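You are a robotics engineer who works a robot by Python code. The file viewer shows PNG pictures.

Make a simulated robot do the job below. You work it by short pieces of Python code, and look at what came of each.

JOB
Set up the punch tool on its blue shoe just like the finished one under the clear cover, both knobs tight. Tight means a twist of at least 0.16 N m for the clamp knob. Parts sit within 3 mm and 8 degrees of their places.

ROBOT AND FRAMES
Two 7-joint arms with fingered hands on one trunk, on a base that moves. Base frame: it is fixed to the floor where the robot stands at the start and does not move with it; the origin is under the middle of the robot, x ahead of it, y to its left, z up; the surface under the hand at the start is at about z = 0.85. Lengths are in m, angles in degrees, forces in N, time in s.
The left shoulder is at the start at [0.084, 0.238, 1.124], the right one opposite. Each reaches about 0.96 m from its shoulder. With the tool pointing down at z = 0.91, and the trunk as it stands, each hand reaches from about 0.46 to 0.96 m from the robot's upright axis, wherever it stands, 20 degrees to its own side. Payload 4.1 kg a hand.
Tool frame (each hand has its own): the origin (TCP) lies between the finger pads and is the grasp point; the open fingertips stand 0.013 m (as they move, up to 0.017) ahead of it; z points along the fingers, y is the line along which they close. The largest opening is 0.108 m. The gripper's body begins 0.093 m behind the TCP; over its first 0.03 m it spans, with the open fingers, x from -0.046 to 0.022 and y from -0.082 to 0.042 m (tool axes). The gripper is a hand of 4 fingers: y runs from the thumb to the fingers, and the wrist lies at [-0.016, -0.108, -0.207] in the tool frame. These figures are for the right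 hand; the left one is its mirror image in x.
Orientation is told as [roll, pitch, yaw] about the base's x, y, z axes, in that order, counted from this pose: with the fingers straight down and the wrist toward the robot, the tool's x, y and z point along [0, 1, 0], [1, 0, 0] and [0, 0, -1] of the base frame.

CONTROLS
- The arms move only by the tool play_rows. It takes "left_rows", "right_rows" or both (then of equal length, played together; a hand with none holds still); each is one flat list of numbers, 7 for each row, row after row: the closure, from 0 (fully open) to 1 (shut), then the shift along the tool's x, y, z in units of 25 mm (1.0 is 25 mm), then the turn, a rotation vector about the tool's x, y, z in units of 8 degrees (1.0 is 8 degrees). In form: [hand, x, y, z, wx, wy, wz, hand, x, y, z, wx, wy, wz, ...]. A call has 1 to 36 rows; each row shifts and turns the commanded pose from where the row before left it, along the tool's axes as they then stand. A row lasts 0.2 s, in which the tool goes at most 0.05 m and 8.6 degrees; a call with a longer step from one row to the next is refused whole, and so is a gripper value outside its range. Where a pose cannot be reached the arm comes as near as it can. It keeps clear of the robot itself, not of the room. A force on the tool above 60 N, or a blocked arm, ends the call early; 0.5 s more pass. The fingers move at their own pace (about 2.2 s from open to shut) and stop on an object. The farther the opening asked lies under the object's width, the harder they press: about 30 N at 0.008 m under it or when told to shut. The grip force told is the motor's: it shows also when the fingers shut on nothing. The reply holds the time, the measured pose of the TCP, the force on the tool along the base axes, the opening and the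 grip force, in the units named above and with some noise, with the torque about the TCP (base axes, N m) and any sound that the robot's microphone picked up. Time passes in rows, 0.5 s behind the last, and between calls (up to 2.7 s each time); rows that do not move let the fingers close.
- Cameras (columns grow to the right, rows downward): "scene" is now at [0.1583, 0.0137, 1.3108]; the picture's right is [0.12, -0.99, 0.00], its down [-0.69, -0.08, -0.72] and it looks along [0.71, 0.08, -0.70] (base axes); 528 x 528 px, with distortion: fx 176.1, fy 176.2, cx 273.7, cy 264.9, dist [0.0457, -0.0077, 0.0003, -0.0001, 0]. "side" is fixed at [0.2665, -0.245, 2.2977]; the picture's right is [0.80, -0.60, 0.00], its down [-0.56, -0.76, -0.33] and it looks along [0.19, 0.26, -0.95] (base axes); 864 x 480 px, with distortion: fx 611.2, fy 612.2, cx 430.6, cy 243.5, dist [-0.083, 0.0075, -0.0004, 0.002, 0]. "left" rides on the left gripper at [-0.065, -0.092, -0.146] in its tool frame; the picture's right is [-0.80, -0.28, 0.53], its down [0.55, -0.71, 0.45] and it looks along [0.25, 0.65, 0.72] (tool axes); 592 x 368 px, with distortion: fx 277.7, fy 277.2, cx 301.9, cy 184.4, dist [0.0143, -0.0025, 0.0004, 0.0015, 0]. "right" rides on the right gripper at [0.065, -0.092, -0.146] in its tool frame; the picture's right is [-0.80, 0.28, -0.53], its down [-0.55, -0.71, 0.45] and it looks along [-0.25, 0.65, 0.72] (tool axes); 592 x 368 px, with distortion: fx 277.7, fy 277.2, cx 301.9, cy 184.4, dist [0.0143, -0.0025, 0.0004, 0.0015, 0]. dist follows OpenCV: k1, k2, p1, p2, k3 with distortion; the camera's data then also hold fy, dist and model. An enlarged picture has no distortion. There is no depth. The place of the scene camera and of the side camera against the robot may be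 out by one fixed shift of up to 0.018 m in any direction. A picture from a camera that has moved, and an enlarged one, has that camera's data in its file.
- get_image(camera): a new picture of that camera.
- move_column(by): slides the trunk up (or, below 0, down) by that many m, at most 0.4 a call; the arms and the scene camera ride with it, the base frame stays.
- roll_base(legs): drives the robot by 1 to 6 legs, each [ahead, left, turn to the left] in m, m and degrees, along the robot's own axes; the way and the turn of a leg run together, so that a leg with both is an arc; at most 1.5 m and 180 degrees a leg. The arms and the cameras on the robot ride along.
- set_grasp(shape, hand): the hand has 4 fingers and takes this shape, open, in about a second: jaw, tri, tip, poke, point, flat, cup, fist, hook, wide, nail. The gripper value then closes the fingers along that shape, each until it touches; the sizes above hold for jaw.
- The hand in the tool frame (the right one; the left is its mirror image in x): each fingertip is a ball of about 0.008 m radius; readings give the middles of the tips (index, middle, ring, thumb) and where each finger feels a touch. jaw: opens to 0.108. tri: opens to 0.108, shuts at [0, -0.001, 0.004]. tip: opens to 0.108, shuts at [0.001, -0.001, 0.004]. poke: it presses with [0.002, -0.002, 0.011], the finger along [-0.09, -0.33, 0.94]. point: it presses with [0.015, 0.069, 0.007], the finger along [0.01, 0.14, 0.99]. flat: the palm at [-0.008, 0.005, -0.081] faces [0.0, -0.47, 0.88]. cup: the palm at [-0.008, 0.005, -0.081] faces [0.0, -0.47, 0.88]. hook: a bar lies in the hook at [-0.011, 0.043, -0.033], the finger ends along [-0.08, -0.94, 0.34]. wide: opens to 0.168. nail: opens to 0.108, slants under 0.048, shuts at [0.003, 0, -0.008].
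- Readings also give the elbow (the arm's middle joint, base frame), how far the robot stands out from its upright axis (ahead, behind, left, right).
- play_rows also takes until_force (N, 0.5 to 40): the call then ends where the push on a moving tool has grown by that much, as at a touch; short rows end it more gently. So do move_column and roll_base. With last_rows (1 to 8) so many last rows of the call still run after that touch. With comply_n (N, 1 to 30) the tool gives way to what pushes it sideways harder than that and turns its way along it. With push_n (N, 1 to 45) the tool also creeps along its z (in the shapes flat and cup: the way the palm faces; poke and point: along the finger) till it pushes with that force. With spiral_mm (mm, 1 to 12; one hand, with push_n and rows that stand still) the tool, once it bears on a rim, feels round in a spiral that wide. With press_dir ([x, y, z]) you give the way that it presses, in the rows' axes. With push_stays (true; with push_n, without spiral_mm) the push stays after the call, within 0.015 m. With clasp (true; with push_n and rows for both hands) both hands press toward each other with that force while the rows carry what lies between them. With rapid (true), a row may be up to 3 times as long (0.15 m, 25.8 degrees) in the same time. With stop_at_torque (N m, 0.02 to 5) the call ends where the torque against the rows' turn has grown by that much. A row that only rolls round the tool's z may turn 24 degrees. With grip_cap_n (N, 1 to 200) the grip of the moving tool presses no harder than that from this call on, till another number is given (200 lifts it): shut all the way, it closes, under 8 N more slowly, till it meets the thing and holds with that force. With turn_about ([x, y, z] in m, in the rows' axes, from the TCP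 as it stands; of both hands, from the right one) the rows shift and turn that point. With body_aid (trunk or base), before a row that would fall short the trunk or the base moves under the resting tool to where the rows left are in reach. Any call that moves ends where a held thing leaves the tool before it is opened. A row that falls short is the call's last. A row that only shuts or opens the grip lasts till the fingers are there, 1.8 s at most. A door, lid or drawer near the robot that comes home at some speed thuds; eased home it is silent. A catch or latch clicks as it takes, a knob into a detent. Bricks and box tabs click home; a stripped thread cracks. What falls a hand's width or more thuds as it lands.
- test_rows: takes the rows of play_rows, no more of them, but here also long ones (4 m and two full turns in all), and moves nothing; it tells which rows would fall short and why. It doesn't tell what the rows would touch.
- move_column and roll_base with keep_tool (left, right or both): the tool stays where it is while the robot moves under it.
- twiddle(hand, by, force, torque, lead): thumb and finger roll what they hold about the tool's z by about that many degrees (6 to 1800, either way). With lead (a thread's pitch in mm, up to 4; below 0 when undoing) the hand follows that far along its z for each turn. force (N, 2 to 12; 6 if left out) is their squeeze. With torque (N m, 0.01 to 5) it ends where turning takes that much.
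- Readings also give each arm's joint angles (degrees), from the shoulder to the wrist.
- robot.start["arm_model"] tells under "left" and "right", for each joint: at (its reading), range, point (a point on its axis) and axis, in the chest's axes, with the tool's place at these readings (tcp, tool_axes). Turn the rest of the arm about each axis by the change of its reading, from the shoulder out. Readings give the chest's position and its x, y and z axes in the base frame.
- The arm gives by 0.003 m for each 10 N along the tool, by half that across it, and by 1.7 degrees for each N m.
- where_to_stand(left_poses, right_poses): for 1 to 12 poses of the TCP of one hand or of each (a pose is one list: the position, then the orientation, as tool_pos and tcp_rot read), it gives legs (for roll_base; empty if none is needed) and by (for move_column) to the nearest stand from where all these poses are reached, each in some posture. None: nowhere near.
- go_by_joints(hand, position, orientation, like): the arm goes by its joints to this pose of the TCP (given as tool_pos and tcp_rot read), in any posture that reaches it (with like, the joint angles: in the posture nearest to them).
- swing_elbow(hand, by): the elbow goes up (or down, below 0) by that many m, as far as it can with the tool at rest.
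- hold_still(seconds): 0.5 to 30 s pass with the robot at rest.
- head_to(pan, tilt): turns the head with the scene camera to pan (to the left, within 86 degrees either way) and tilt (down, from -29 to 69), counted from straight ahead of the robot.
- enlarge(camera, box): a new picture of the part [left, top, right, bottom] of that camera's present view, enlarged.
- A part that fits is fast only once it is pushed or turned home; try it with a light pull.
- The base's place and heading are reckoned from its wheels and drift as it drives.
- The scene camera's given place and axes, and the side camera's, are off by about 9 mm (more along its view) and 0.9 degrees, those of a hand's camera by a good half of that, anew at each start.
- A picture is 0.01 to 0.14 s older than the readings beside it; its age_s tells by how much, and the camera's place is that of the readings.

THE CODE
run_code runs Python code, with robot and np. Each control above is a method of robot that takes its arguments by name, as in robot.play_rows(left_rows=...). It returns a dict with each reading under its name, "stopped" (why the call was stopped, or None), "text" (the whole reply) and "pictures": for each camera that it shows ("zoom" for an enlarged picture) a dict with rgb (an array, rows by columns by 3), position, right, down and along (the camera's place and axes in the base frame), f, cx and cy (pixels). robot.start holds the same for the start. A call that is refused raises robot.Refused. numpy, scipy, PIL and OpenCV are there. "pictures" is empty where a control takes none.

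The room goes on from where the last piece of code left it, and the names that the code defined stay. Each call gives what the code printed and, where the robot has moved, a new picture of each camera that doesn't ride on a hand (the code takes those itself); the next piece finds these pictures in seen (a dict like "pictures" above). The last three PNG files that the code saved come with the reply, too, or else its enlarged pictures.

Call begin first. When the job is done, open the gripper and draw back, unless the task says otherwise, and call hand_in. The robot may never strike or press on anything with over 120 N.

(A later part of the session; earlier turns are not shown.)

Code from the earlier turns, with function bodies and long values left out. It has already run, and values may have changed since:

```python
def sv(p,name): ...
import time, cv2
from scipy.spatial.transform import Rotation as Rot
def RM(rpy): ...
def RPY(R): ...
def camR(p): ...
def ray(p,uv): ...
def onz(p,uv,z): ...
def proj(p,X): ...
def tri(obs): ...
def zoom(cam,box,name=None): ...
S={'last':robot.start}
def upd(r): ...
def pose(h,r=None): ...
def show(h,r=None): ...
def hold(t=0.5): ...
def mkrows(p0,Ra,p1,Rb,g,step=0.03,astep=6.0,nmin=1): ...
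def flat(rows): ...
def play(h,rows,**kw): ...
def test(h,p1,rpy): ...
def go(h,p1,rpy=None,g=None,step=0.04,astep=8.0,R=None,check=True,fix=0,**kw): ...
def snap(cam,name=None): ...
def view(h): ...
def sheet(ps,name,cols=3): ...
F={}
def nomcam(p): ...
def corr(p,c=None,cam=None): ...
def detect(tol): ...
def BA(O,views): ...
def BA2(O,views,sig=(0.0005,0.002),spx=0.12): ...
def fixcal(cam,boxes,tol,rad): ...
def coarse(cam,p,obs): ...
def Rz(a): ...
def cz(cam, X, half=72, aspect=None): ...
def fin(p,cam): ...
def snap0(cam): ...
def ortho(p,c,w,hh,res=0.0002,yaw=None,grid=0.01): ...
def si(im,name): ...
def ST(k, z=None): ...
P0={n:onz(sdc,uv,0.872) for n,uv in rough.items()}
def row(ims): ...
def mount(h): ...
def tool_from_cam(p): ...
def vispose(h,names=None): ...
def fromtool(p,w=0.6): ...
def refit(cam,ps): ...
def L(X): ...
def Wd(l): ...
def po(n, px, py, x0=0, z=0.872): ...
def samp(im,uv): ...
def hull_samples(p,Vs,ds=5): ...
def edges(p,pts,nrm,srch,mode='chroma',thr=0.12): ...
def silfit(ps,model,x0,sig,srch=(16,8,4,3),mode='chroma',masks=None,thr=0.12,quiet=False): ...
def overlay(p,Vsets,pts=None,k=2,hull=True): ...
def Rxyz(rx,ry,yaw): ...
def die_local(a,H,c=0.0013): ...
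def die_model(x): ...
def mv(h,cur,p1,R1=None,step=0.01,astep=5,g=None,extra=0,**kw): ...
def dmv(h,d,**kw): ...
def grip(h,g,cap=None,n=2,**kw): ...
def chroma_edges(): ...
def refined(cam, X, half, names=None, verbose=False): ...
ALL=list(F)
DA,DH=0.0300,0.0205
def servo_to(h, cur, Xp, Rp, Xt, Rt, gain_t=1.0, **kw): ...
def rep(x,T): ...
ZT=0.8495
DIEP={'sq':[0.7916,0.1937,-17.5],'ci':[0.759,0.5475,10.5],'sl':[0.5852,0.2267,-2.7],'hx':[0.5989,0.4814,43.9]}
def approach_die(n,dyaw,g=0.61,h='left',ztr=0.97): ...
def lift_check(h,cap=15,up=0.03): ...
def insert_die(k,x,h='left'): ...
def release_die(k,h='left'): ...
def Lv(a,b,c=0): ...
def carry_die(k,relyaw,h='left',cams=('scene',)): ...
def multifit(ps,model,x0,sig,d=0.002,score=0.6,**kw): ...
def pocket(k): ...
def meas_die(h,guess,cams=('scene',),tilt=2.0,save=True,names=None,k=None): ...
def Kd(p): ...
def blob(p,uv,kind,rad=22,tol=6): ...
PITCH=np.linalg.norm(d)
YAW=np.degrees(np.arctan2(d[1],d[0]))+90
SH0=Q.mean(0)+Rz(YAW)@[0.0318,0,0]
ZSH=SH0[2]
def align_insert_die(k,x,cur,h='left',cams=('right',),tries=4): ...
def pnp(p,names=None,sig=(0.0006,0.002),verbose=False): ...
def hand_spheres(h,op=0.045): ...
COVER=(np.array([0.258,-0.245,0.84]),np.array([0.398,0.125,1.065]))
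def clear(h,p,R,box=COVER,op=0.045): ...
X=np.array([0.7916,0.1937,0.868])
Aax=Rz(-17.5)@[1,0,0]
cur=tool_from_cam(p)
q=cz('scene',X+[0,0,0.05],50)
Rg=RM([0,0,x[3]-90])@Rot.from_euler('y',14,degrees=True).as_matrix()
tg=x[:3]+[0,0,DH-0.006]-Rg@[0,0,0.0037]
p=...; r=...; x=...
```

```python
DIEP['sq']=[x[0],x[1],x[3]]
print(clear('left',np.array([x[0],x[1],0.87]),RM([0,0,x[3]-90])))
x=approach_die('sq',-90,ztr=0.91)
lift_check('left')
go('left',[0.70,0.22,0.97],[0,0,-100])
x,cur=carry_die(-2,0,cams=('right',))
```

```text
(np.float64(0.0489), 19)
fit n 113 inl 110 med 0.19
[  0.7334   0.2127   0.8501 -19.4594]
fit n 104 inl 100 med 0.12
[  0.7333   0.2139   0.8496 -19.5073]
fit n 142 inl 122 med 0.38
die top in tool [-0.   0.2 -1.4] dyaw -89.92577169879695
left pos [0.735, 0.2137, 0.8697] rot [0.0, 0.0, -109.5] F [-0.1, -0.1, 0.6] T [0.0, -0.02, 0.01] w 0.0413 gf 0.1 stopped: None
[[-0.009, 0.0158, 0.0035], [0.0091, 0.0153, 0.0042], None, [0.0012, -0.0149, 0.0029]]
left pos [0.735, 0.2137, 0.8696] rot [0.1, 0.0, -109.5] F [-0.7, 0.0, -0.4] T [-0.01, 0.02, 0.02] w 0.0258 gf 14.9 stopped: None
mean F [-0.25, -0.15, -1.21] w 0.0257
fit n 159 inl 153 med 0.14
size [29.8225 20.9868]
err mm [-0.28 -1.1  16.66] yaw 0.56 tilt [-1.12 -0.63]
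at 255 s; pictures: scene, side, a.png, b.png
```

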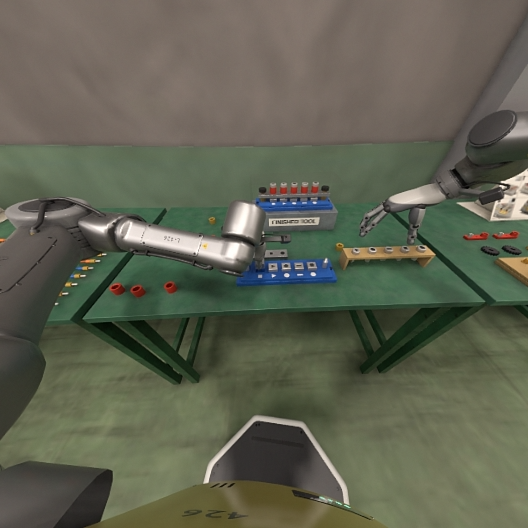

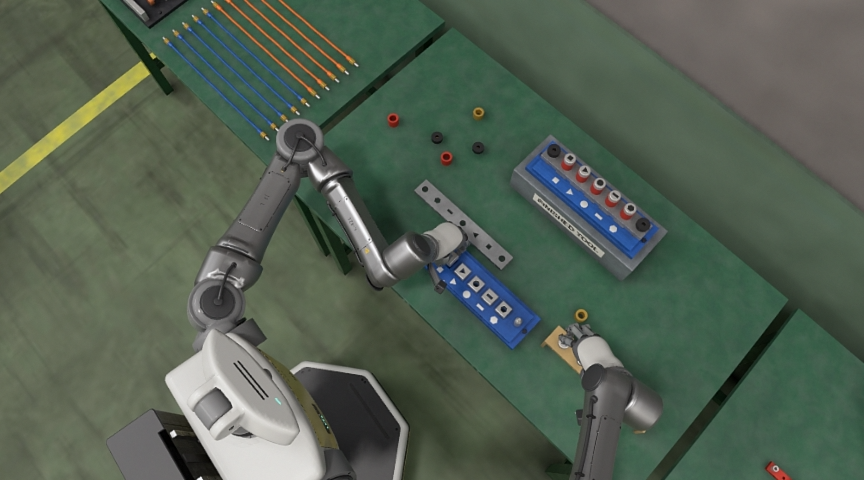

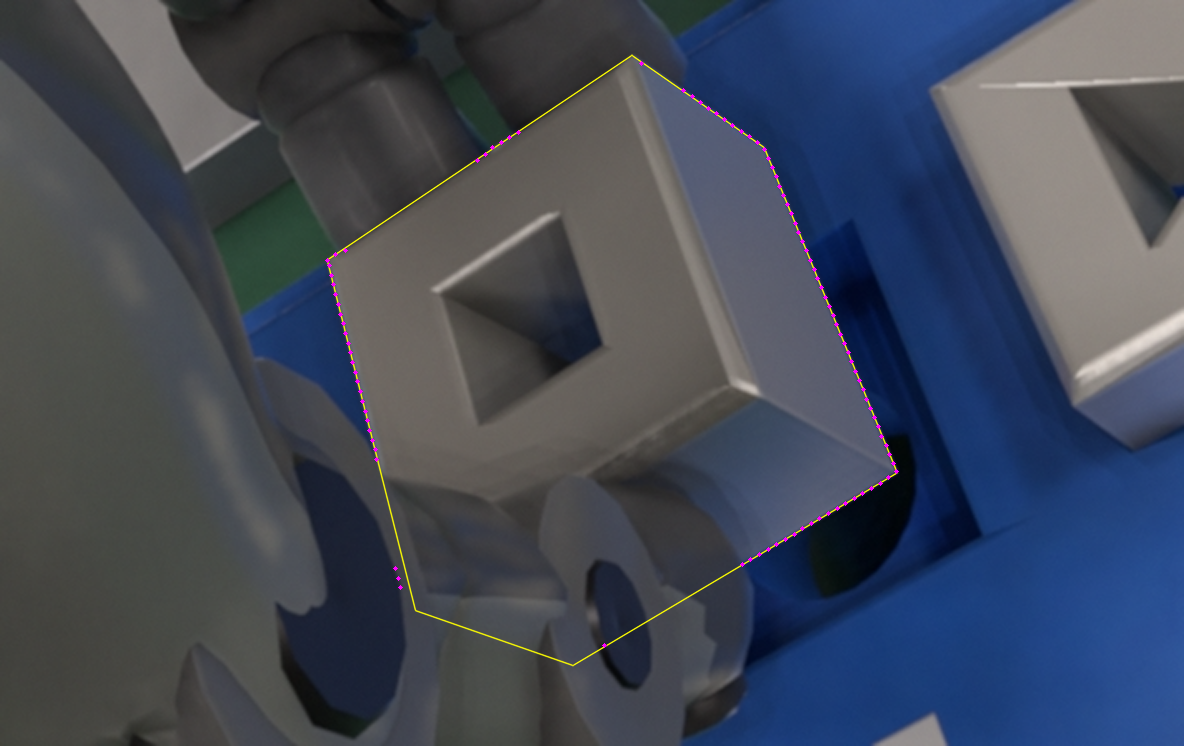

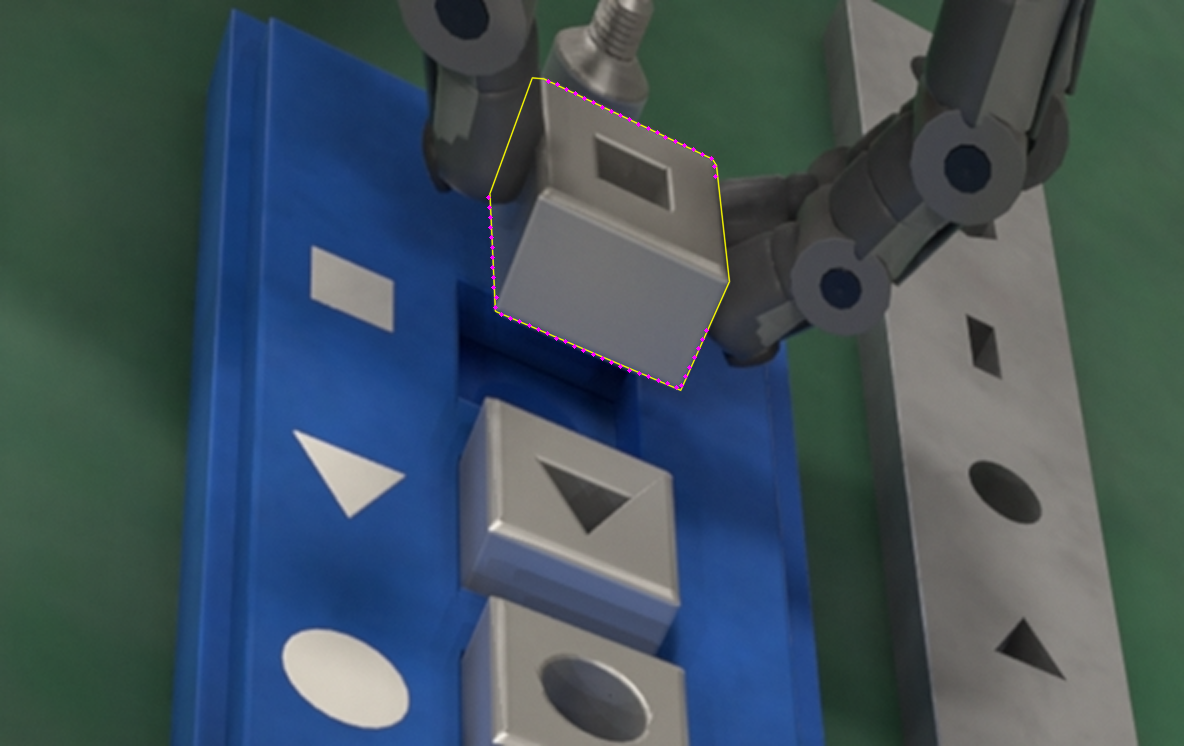

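```python
ok=align_insert_die(-2,x,cur,tries=3)
if ok:
    release_die(-2)
    go('left',[0.575,0.11,0.99],[0,0,YAW]); go('left',[0.60,0.36,1.0],[0,0,0]); hold()
    pc=refined('scene',ST(0),52,ALL); pr_=refined('right',ST(0),110,ALL)
    for k in range(-2,3):
        def mod(x): return die_local(0.0298,x[2])@Rz(YAW).T+[x[0],x[1],ZSH]
        y=silfit([pc,pr_],mod,[*ST(k)[:2],0.0115],[.0003,.0003,.002],thr=0.07,srch=(5,3),quiet=True); print(k,(y-[*ST(k)[:2],0])*1000)
    si(cv2.resize(pc['rgb'],None,fx=2,fy=2,interpolation=cv2.INTER_CUBIC),'b.png')
```

```text
fit n 140 inl 133 med 0.08
size [29.8794 20.4204]
err mm [-1.29 -0.51  0.84] yaw 0.21 tilt [-0.96  0.55]
fit n 141 inl 134 med 0.08
size [29.8574 20.4551]
err mm [ 0.46 -0.27  0.18] yaw -0.29 tilt [0.17 0.11]
fit n 144 inl 132 med 0.11
size [29.8045 20.5436]
err mm [-0.74  0.07  0.02] yaw -0.16 tilt [-0.47  0.23]
left pos [0.5731, 0.1016, 0.8941] rot [1.5, 0.4, 7.8] F [0.5, -1.8, 1.0] T [-0.01, -0.01, -0.01] w 0.0253 gf 15.0 stopped: stopped in row 4 (left hand): the force on the tool changed by as much as was asked; the commanded pose now lies on the row's line, as far along as the tool got
depth -0.5670869673788381
fit n 143 inl 134 med 0.13
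size [29.824  20.5476]
err mm [-0.7   0.01 -0.07] yaw -0.3 tilt [-1.03  0.78]
fit n 144 inl 136 med 0.1
size [29.8045 20.6035]
err mm [-0.42 -0.09  0.16] yaw 0.05 tilt [-0.49  0.23]
fit n 142 inl 135 med 0.1
size [29.818  20.5503]
err mm [-0.39 -0.09  0.17] yaw 0.05 tilt [-0.46  0.21]
fit n 145 inl 135 med 0.13
size [29.8376 20.5629]
err mm [ 0.48  0.2  -0.23] yaw -0.92 tilt [0.54 0.6 ]
left pos [0.5735, 0.1008, 0.8888] rot [2.0, 0.0, 8.4] F [0.5, -0.4, -1.5] T [-0.01, 0.03, 0.02] w 0.0252 gf 15.1 stopped: stopped in row 9 (left hand): the force on the tool changed by as much as was asked; the commanded pose now lies on the row's line, as far along as the tool got
depth 4.8891846342313805
-2 [-0.1433  0.0248 12.3776]
-1 [-0.0162  0.0443 12.3738]
0 [ 0.0642 -0.3334 12.3403]
1 [-0.2837  0.0544 12.1716]
2 [-0.0556 -0.1279 12.4639]
at 272 s; pictures: scene, side, a.png, b.png
```

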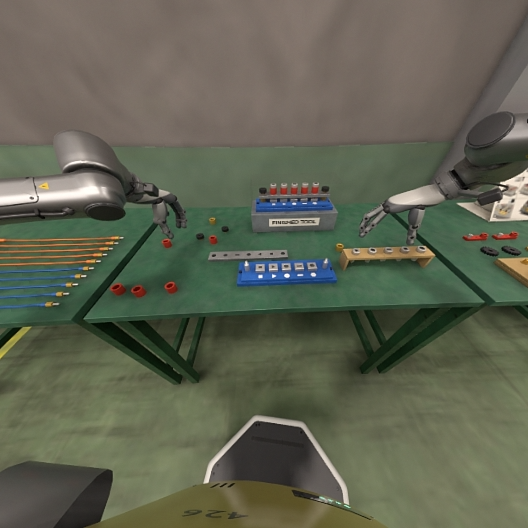

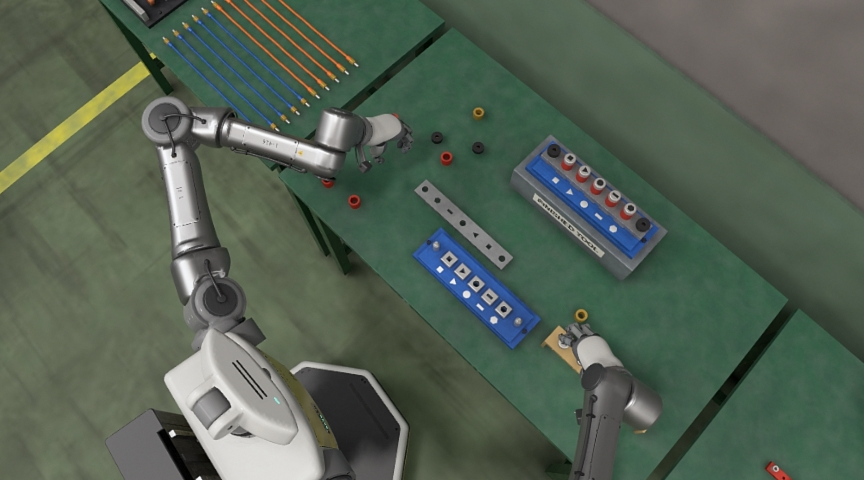

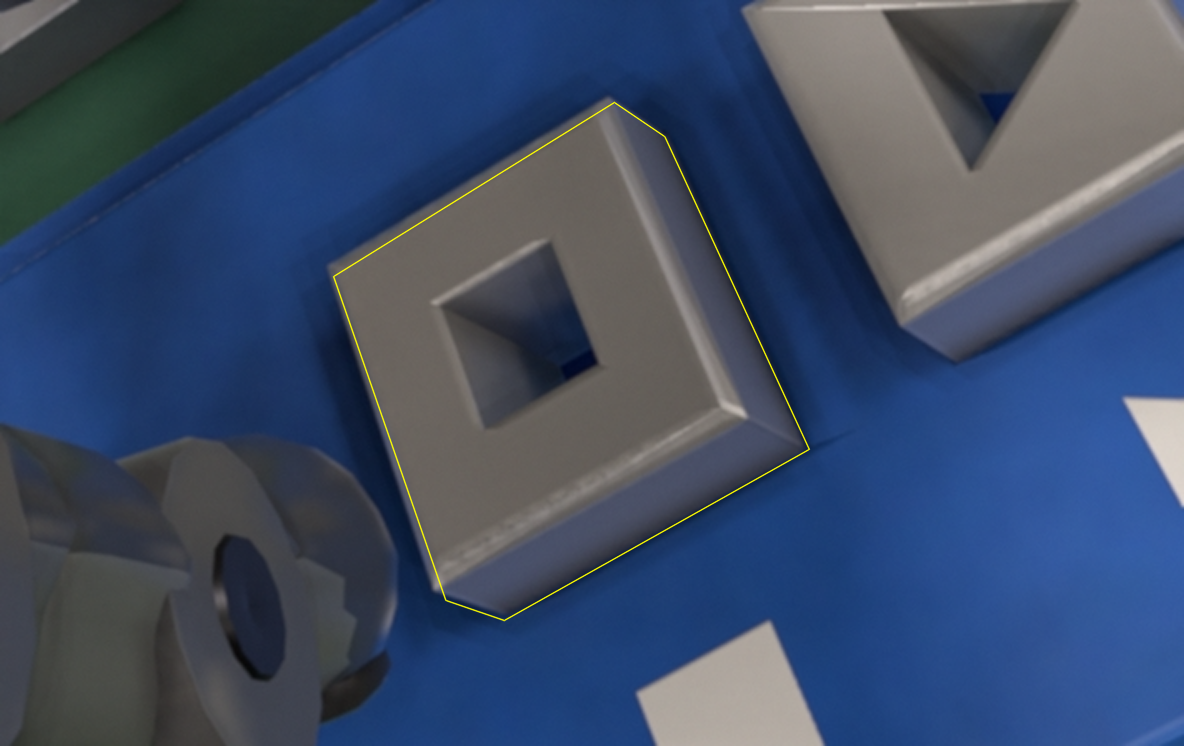

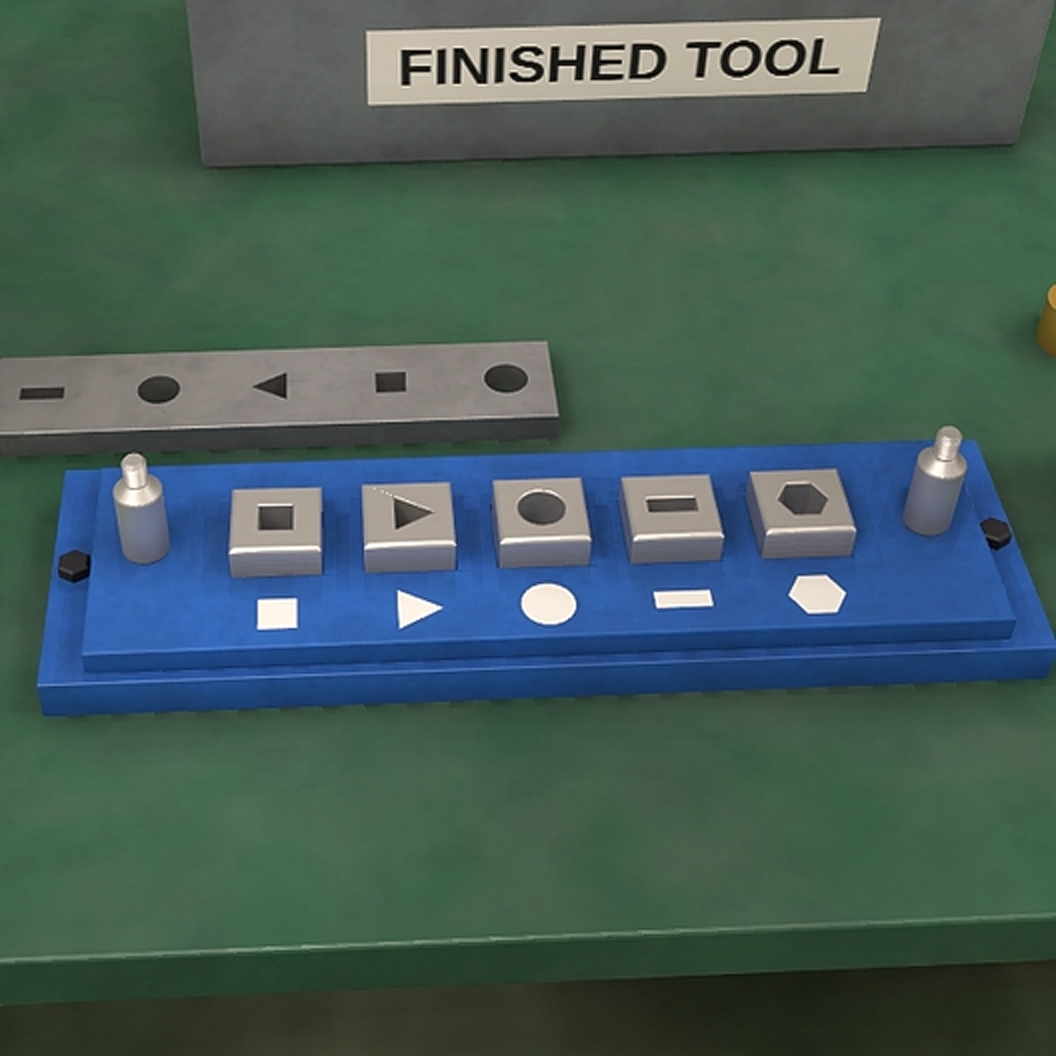

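```python
TH=np.linspace(0,2*np.pi,48,endpoint=False); CIR=np.c_[np.cos(TH),np.sin(TH)]
def rev(prof): return np.vstack([np.c_[CIR*r,np.full(len(CIR),z)] for r,z in prof])
def cyl_model(x): # x,y,zbottom,rx,ry,R,H
    return rev([(x[5],0),(x[5],x[6])])@Rxyz(x[3],x[4],0).T+x[:3]
pq=refined('right',ST(3,0.895),50,ALL); pcq=refined('scene',ST(3,0.895),44,ALL)
def vortho(p,c,w,hh,res=0.0001,grid=0.005):
    # picture on the vertical plane through c that faces the camera
    d=np.array(c)-p['position']; d[2]=0; d/=np.linalg.norm(d); r=np.array([d[1],-d[0],0])
    nx,ny=int(w/res),int(hh/res); jj,ii=np.meshgrid(np.arange(nx),np.arange(ny))
    X=np.array(c)+((jj-nx/2)*res)[...,None]*r+(-(ii-ny/2)*res)[...,None]*np.array([0,0,1.])
    uv=proj(p,X.reshape(-1,3)).reshape(ny,nx,2).astype(np.float32); im=cv2.remap(p['rgb'],uv[...,0],uv[...,1],cv2.INTER_CUBIC).copy()
    g=int(round(grid/res))
    for y in range(ny//2%g,ny,g):
        for x_ in range(nx//2%g,nx,g): im[max(y-1,0):y+2,x_]=(255,255,0); im[y,max(x_-1,0):x_+2]=(255,255,0)
    im[ny//2-2:ny//2+3,nx//2-2:nx//2+3]=(255,0,255)
    return im
pcl=refined('scene',ST(-3,0.895),44,ALL); pql=refined('right',ST(-3,0.895),50,ALL)
si(np.hstack([vortho(pq,ST(3,ZSH+0.02),0.04,0.07),vortho(pcq,ST(3,ZSH+0.02),0.04,0.07),vortho(pql,ST(-3,ZSH+0.02),0.04,0.07),vortho(pcl,ST(-3,ZSH+0.02),0.04,0.07)]),'a.png')
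RF0=F['r_ci']+Lv(0.0318,0)
def RST(k,dz=0): return RF0+Lv(0,-k*PITCH,dz)
pr1=refined('scene',RST(-2,0.04),44,ALL)
si(np.hstack([vortho(pr1,RST(k,0.04),0.05,0.11,res=0.000125) for k in (-3,-2,-1,0)]),'b.png')
RP={}
for n,R_,H_,md in [('b1',.014,.021,'chroma'),('b2',.014,.021,'chroma'),('r1',.014,.025,'chroma'),('r2',.014,.025,'chroma'),('r3',.014,.025,'chroma'),('r4',.014,.025,'chroma'),('r5',.014,.025,'chroma')]:
    X=P0[n]; ps_=[cz('side',X),refined('scene',X,44,ALL)]
    y=silfit(ps_[:1],cyl_model,[X[0],X[1],ZT,0,0,R_,H_],[.004,.004,0,0,0,.001,.002],srch=(14,8,4,3),quiet=True)
    RP[n]=y; print(n,y,len(S['fite']))
```

```text
b1 [0.8876 0.3819 0.8495 0.     0.     0.0138 0.0203] 46
b2 [ 0.7412 -0.1921  0.8495  0.      0.      0.0138  0.0204] 50
r1 [0.4601 0.5222 0.8495 0.     0.     0.014  0.025 ] 0
r2 [0.4574 0.4576 0.8495 0.     0.     0.0138 0.0262] 28
r3 [0.4796 0.3683 0.8495 0.     0.     0.0138 0.0253] 50
r4 [0.6937 0.5005 0.8495 0.     0.     0.0145 0.0252] 15
r5 [0.7374 0.3255 0.8495 0.     0.     0.0139 0.0252] 50
at 272 s; pictures: a.png, b.png
```

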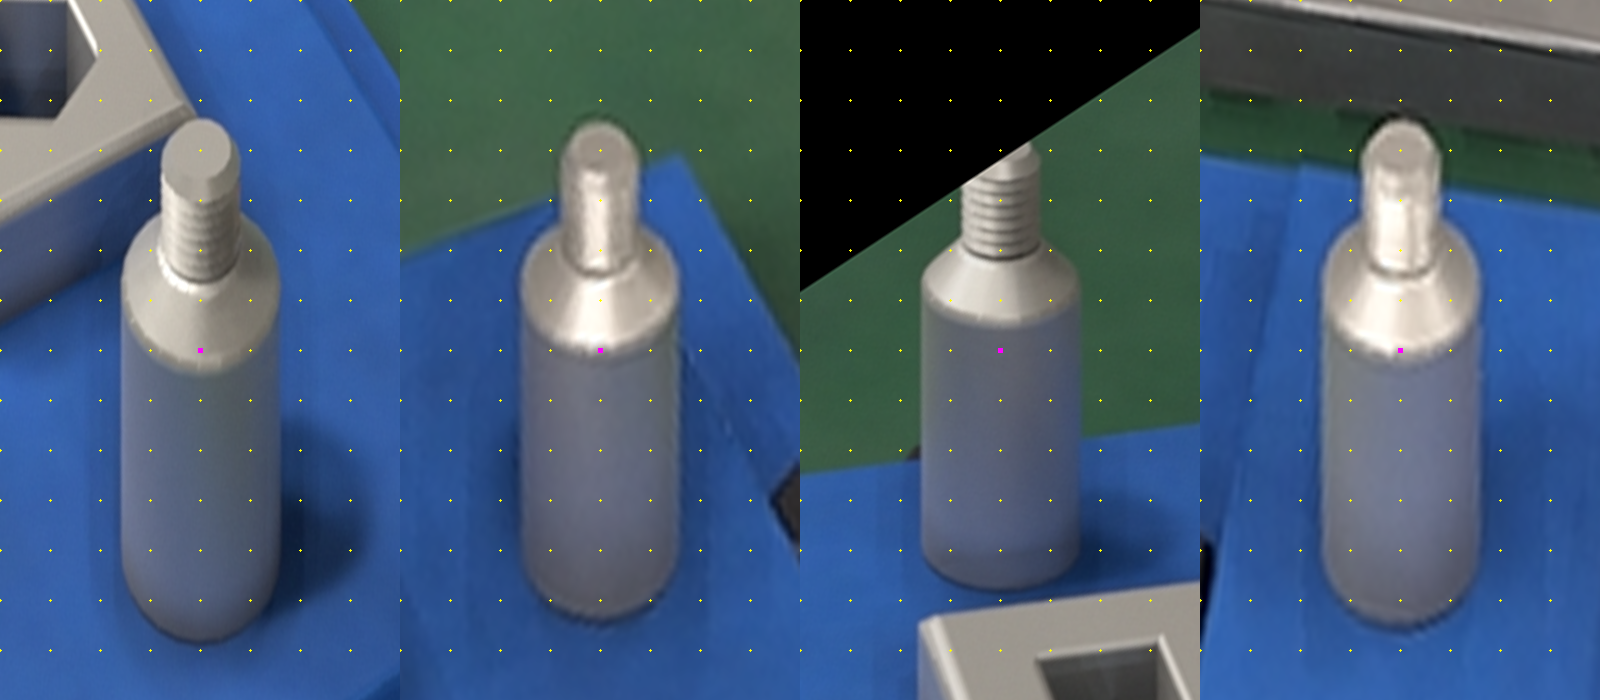

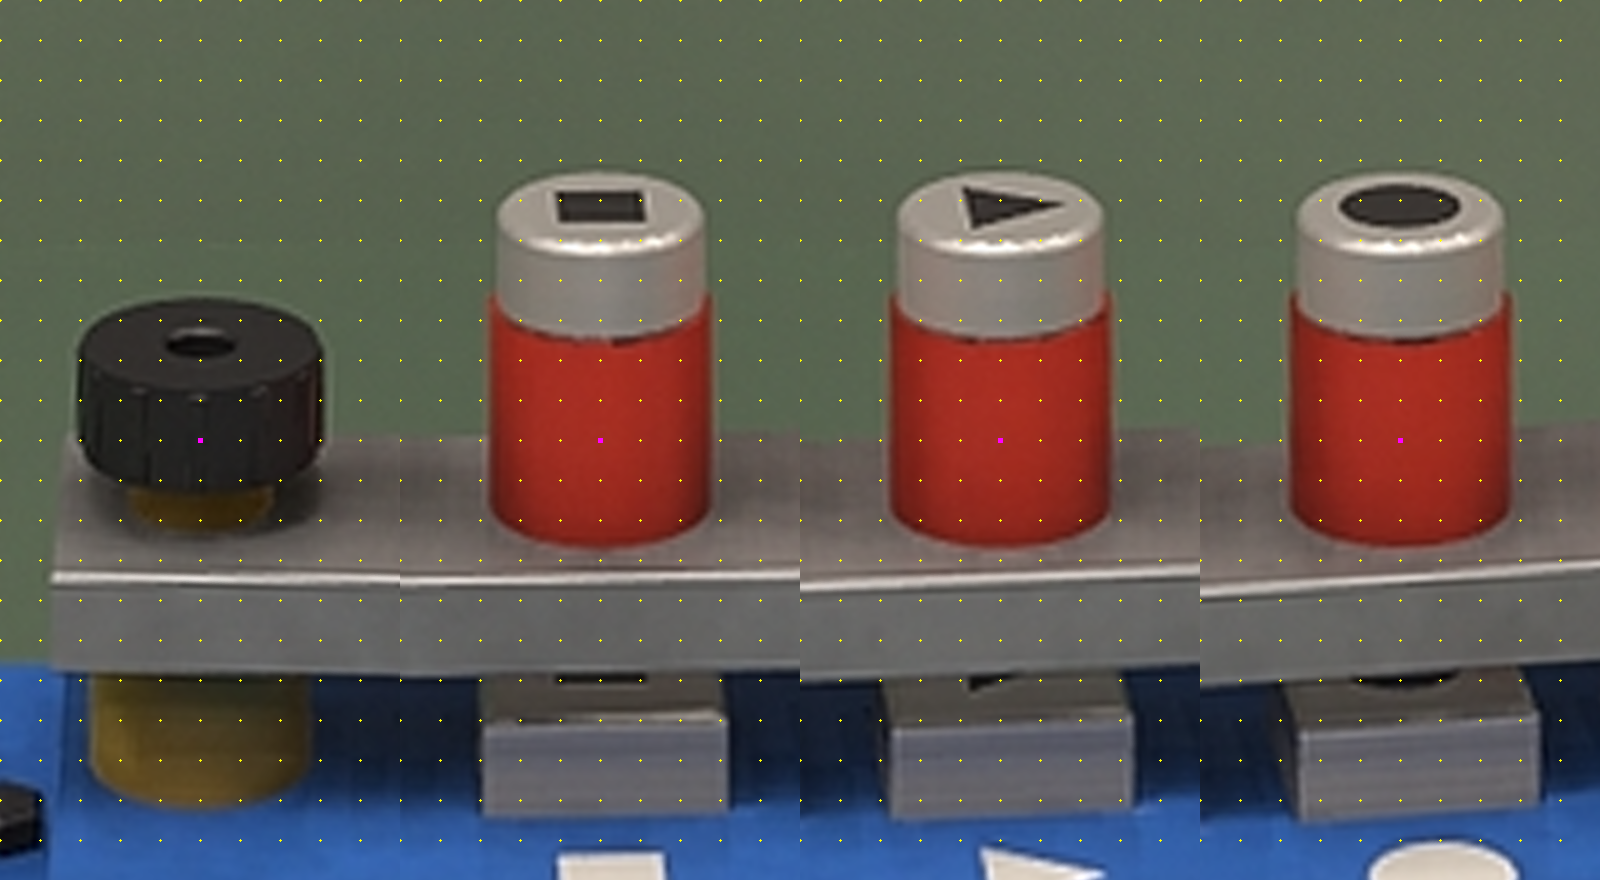

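```python
X=RP['b1']
for yaw,pit in [(10,0),(20,0),(0,0),(10,-10)]:
    print(yaw,pit,test('left',[X[0],X[1],0.868],[0,pit,yaw]).split('\n')[0], clear('left',np.array([X[0],X[1],0.868]),RM([0,pit,yaw])))
print(S['last']['left_joint angles'],S['last']['chest position'])
```

```text
10 0 every row is in reach (np.float64(0.0942), 25)
20 0 every row is in reach (np.float64(0.0782), 25)
0 0 every row is in reach (np.float64(0.113), 25)
10 -10 every row is in reach (np.float64(0.0969), 25)
[64.6, 90.7, -59.5, 128.8, 65.9, -65.1, 62.4] [0.0046, -0.0007, 1.1213]
at 272 s; pictures: scene, side
```

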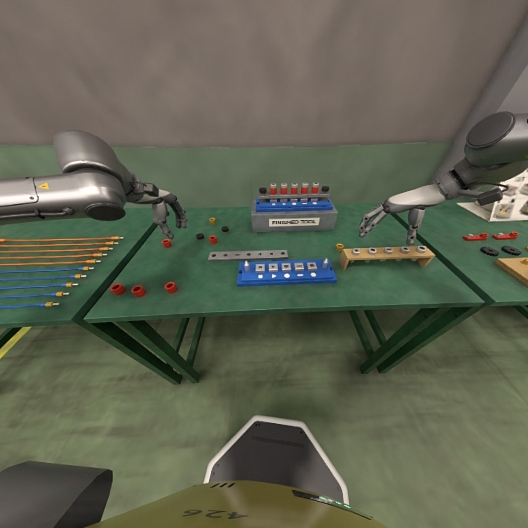

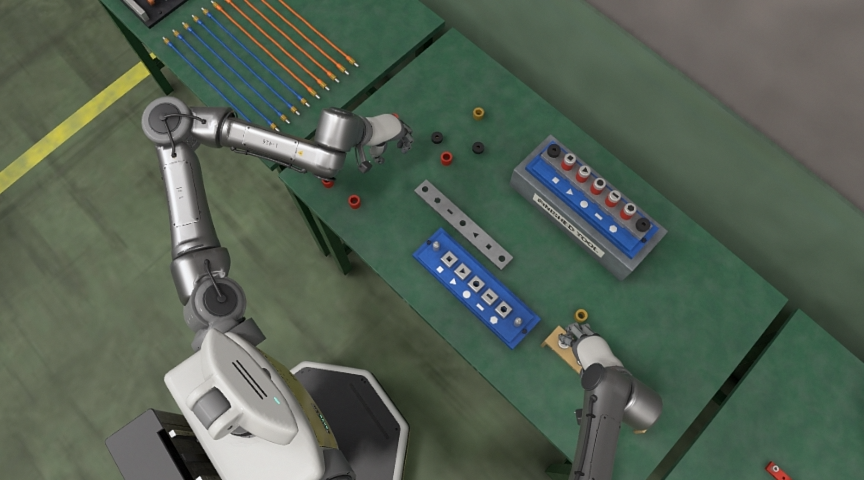

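```python
def approach_cyl(h,X,yaw,R_,H_,below=0.0015,g=0.61,ztr=0.97,mode='chroma',model=cyl_model,zb=None,thr=0.1):
    zb=ZT if zb is None else zb
    c=pose(h)
    if c[0][2]<ztr-0.005: go(h,[c[0][0],c[0][1],ztr],R=c[1])
    go(h,[X[0],X[1],ztr],[0,0,yaw],g=g,astep=7)
    go(h,[X[0],X[1],zb+H_+0.024],[0,0,yaw],step=0.012,until_force=6)
    x=np.array([X[0],X[1],zb,0,0,R_,H_]); sg=[.003,.003,.001,0,0,0.0001,0.0002]
    for dz in [0.010,0.0]:
        p=cz(h,x[:3]+[0,0,H_/2],64); x[5:7]=R_,H_; x[2]=zb
        x=silfit([p],model,x,sg,thr=thr,srch=(30,16,8,4,3),mode=mode); cur=tool_from_cam(p); print(x)
        if np.linalg.norm(x[:2]-X[:2])>0.008 or (np.abs(S['fite'])<1.5).sum()<50:
            si(overlay(p,[model(x)],S['fitD'][0][5]),'a.png'); raise RuntimeError('poor fit')
        r=mv(h,cur,x[:3]+[0,0,H_-below+dz],RM([0,0,yaw]),step=0.004,until_force=4)
        if r['stopped']: print(r['stopped']); break
    p=cz(h,x[:3]+[0,0,H_/2],64)
    x=silfit([p],model,x,sg,thr=thr,mode=mode); cur=tool_from_cam(p)
    print('top in tool',(cur[1].T@(x[:3]+[0,0,x[6]]-cur[0])*1000).round(1)); show(h)
    si(overlay(p,[model(x)],S['fitD'][0][5]),'a.png'); return x
x=approach_cyl('left',RP['b1'],10,0.0139,0.020,below=0.001)
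```

```text
fit n 121 inl 116 med 0.12
[0.888  0.3853 0.8494 0.     0.     0.0139 0.0199]
fit n 138 inl 136 med 0.12
[0.8892 0.3849 0.8495 0.     0.     0.0139 0.0199]
fit n 144 inl 143 med 0.11
top in tool [ 1.9  0.1 -0.5]
left pos [0.8877, 0.384, 0.8694] rot [0.0, 0.0, 10.5] F [-0.1, -0.7, 0.3] T [0.0, -0.02, 0.01] w 0.0429 gf 0.0 stopped: None
at 280 s; pictures: scene, side, a.png
```

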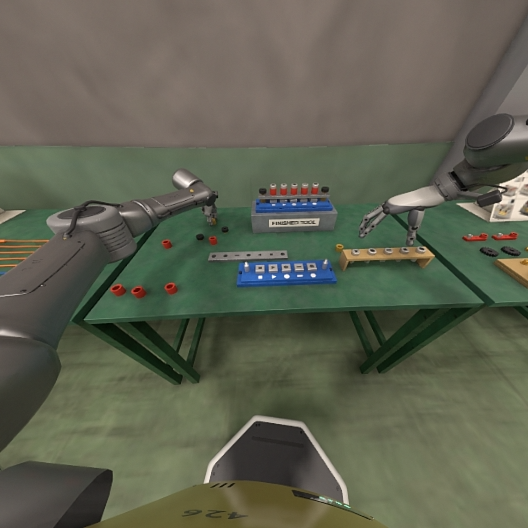

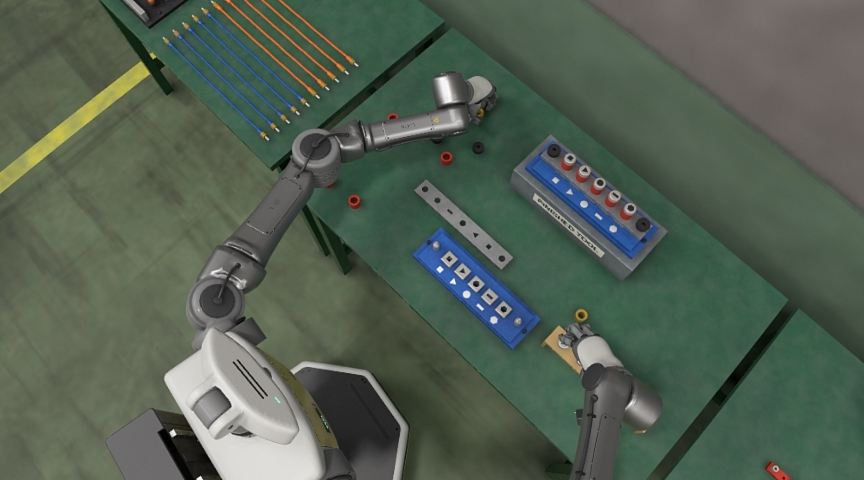

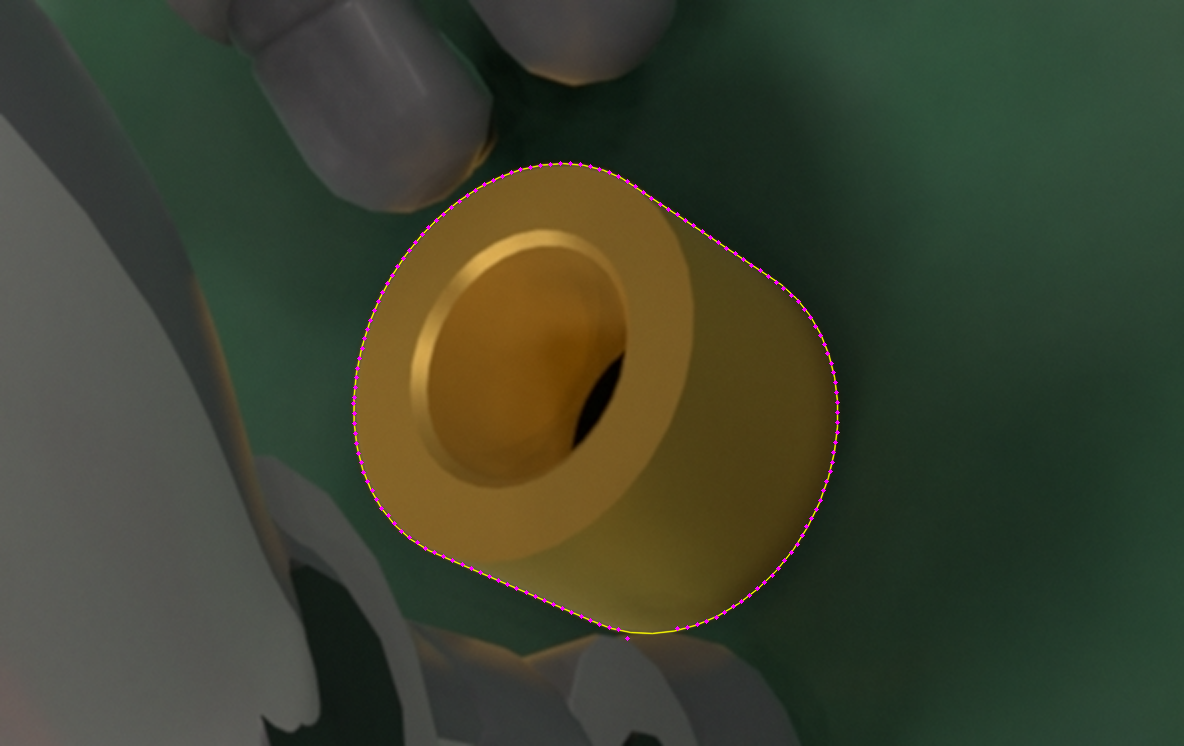

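```python
def tmv(h,d,**kw):
    c=pose(h); return mv(h,c,c[0]+c[1]@np.array(d,float),**kw)
tmv('left',[0.0016,0,0.0005]); lift_check('left',cap=12)
go('left',[0.86,0.38,0.99],[0,0,10])
T=ST(-3); go('left',[T[0],T[1],0.99],[0,0,YAW-20])
go('left',[T[0],T[1],ZSH+0.047+0.019],[0,0,YAW-20],step=0.012); hold()
def meas_cyl(h,guess,cams=('scene',),tilt=3.0,save=True,model=cyl_model,mode='chroma',extra=None,thr=0.1,sz=(0.0001,0.0002)):
    g=np.array(guess,float); Xd=g[:3]+[0,0,g[6]/2]
    ps=[refined(h,Xd,68,ALL)]+[refined(c,Xd,44 if c=='scene' else 60,ALL) for c in cams]
    g[3:5]=0
    x=multifit(ps[:1],model,g,[.002,.002,.001,1,1,0,0],thr=thr,srch=(20,12,6,4),mode=mode)
    x[3:5]=0
    x=silfit(ps,model,x,[.003,.003,.003,tilt,tilt,*sz],thr=thr,srch=(14,10,6,4,3),mode=mode); print('size',x[5:]*1000,[len(D[1]) for D in S['fitD']])
    if save:
        for p,D,nm in zip(ps,S['fitD'],'abc'): si(overlay(p,[model(x)]+(extra or []),D[5]),nm+'.png')
    return x,tool_from_cam(ps[0])
def repc(x,T): print('err mm',(Rz(YAW).T@(x[:3]-T)*1000).round(2),'tilt',x[3:5].round(2))
c=pose('left'); x,cur=meas_cyl('left',[c[0][0],c[0][1],c[0][2]-0.019,0,0,0.0139,0.020],('scene',)); repc(x,T)
```

```text
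[[-0.0072, 0.013, 0.0041], [0.0065, 0.012, 0.0049], None, [0.0008, -0.0132, 0.0025]]
left pos [0.8884, 0.3836, 0.8675] rot [0.0, 0.0, 10.5] F [-0.3, -0.1, 0.6] T [0.01, -0.02, 0.0] w 0.0228 gf 9.2 stopped: None
mean F [-0.04, 0.05, -0.82] w 0.0202
fit n 133 inl 124 med 0.17
size [13.982  19.9801] [105, 28]
err mm [ 0.52 -1.29 47.14] tilt [ 0.88 -0.95]
at 291 s; pictures: scene, side, a.png, b.png
```

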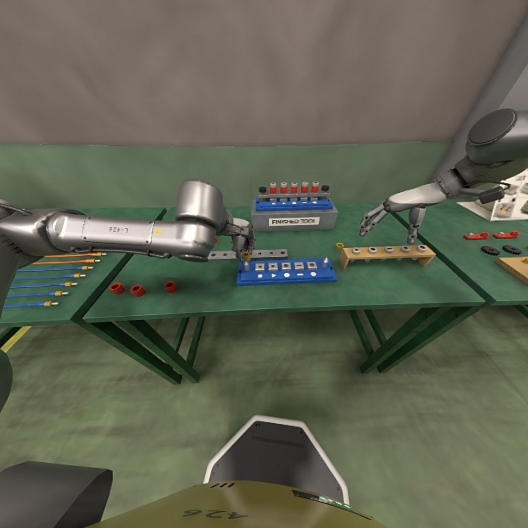

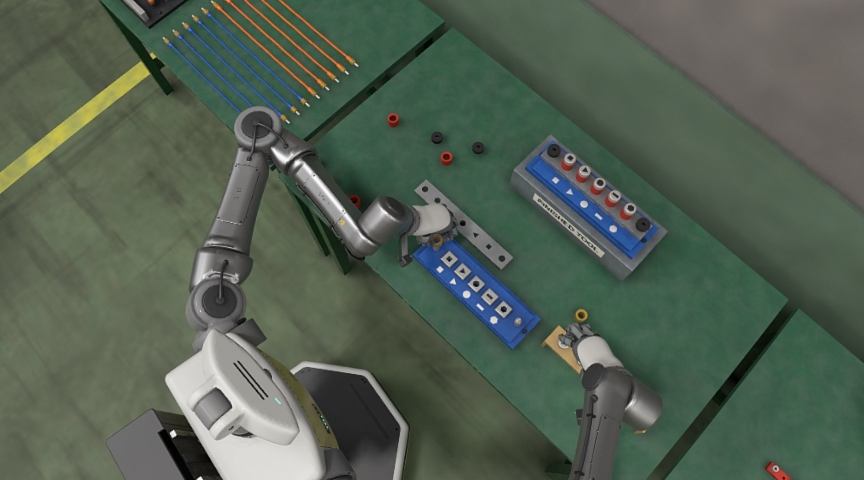

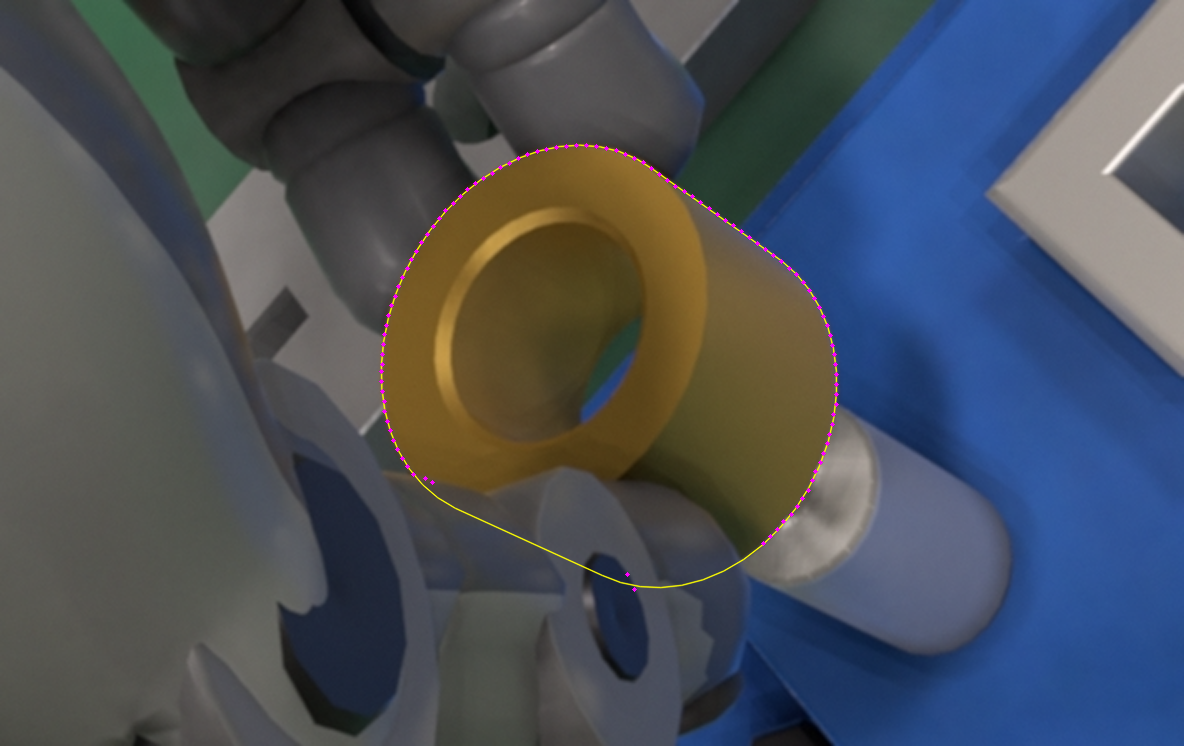

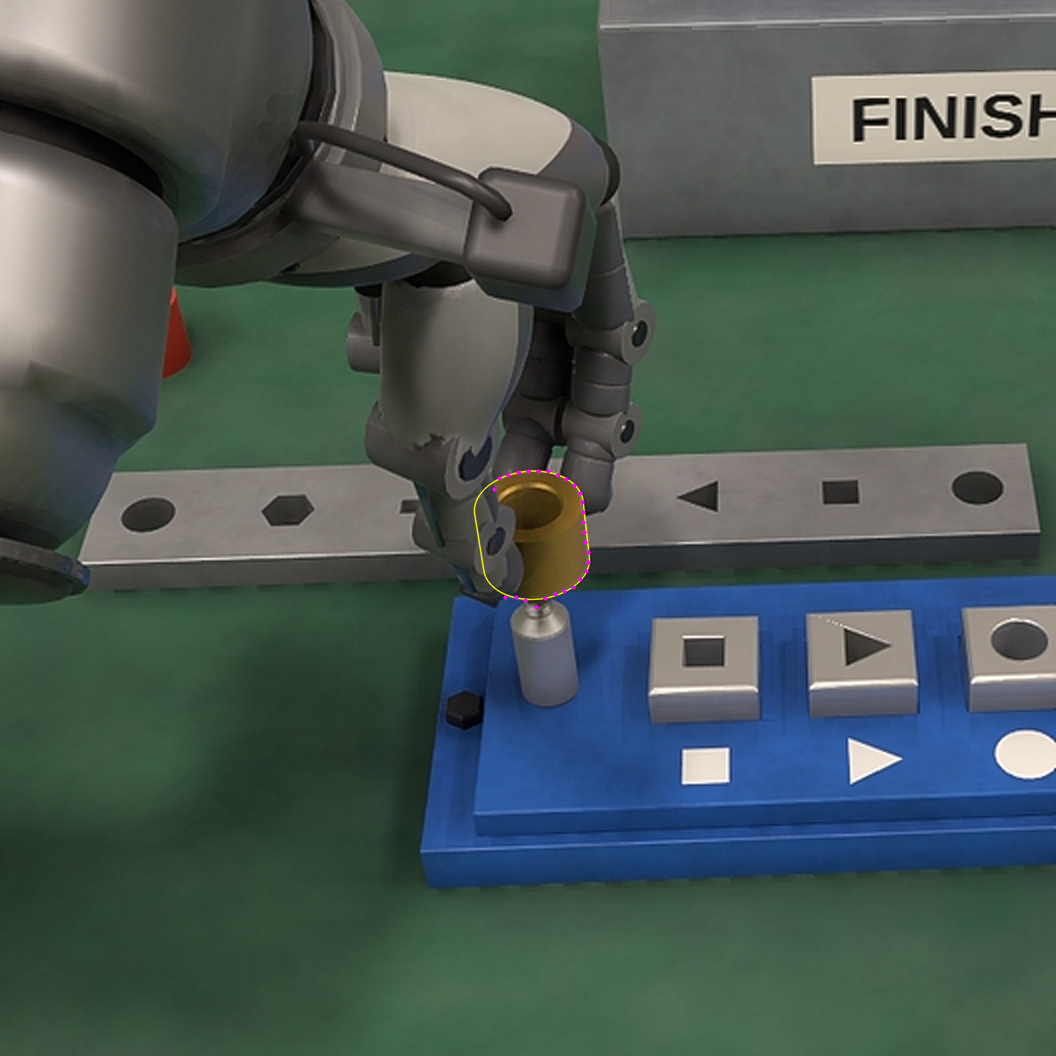

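```python
def servo_cyl(h,cur,x,Tt,gain_t=0.8,**kw):
    return servo_to(h,cur,x[:3],Rxyz(x[3],x[4],0),Tt,np.eye(3),gain_t=gain_t,**kw)
def spacer_down(h,k,x,cur,cams):
    Tt=ST(k,ZSH+0.033)
    servo_cyl(h,cur,x,Tt,step=0.003,until_force=3)
    x,cur=meas_cyl(h,[*Tt,0,0,0.0139,0.020],cams,save=False); repc(x,ST(k))
    e=x[:3]-ST(k); z0=cur[0][2]
    dmv(h,[-e[0]*0.8,-e[1]*0.8,-0.002],step=0.002,until_force=3)
    for i in range(3):
        rem=e[2]-(z0-pose(h)[0][2])
        if rem<0.003: break
        r=dmv(h,[0,0,-rem-0.001],step=0.0015,until_force=4+i); show(h)
    rem=e[2]-(z0-pose(h)[0][2]); print('left to go',rem); return rem
rem=spacer_down('left',-3,x,cur,('scene',))
if rem<0.006:
    grip('left',0.61,n=3); dmv('left',[0,0,0.06],step=0.015)
p=refined('left',ST(-3,ZSH+0.01),70,ALL); si(overlay(p,[cyl_model([*ST(-3),0,0,0.0139,0.02])]),'a.png')
```

```text
fit n 138 inl 129 med 0.15
size [13.9458 20.028 ] [109, 29]
err mm [ 0.76 -0.36 33.71] tilt [-0.4   0.82]
left pos [0.566, 0.1454, 0.8963] rot [-0.9, 0.3, -11.9] F [1.5, 2.3, -1.8] T [-0.02, 0.01, 0.03] w 0.0225 gf 11.3 stopped: stopped in row 23 (left hand): the force on the tool changed by as much as was asked; the commanded pose now lies on the row's line, as far along as the tool got
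left to go 0.0013191489730222106
at 302 s; pictures: scene, side, a.png
```

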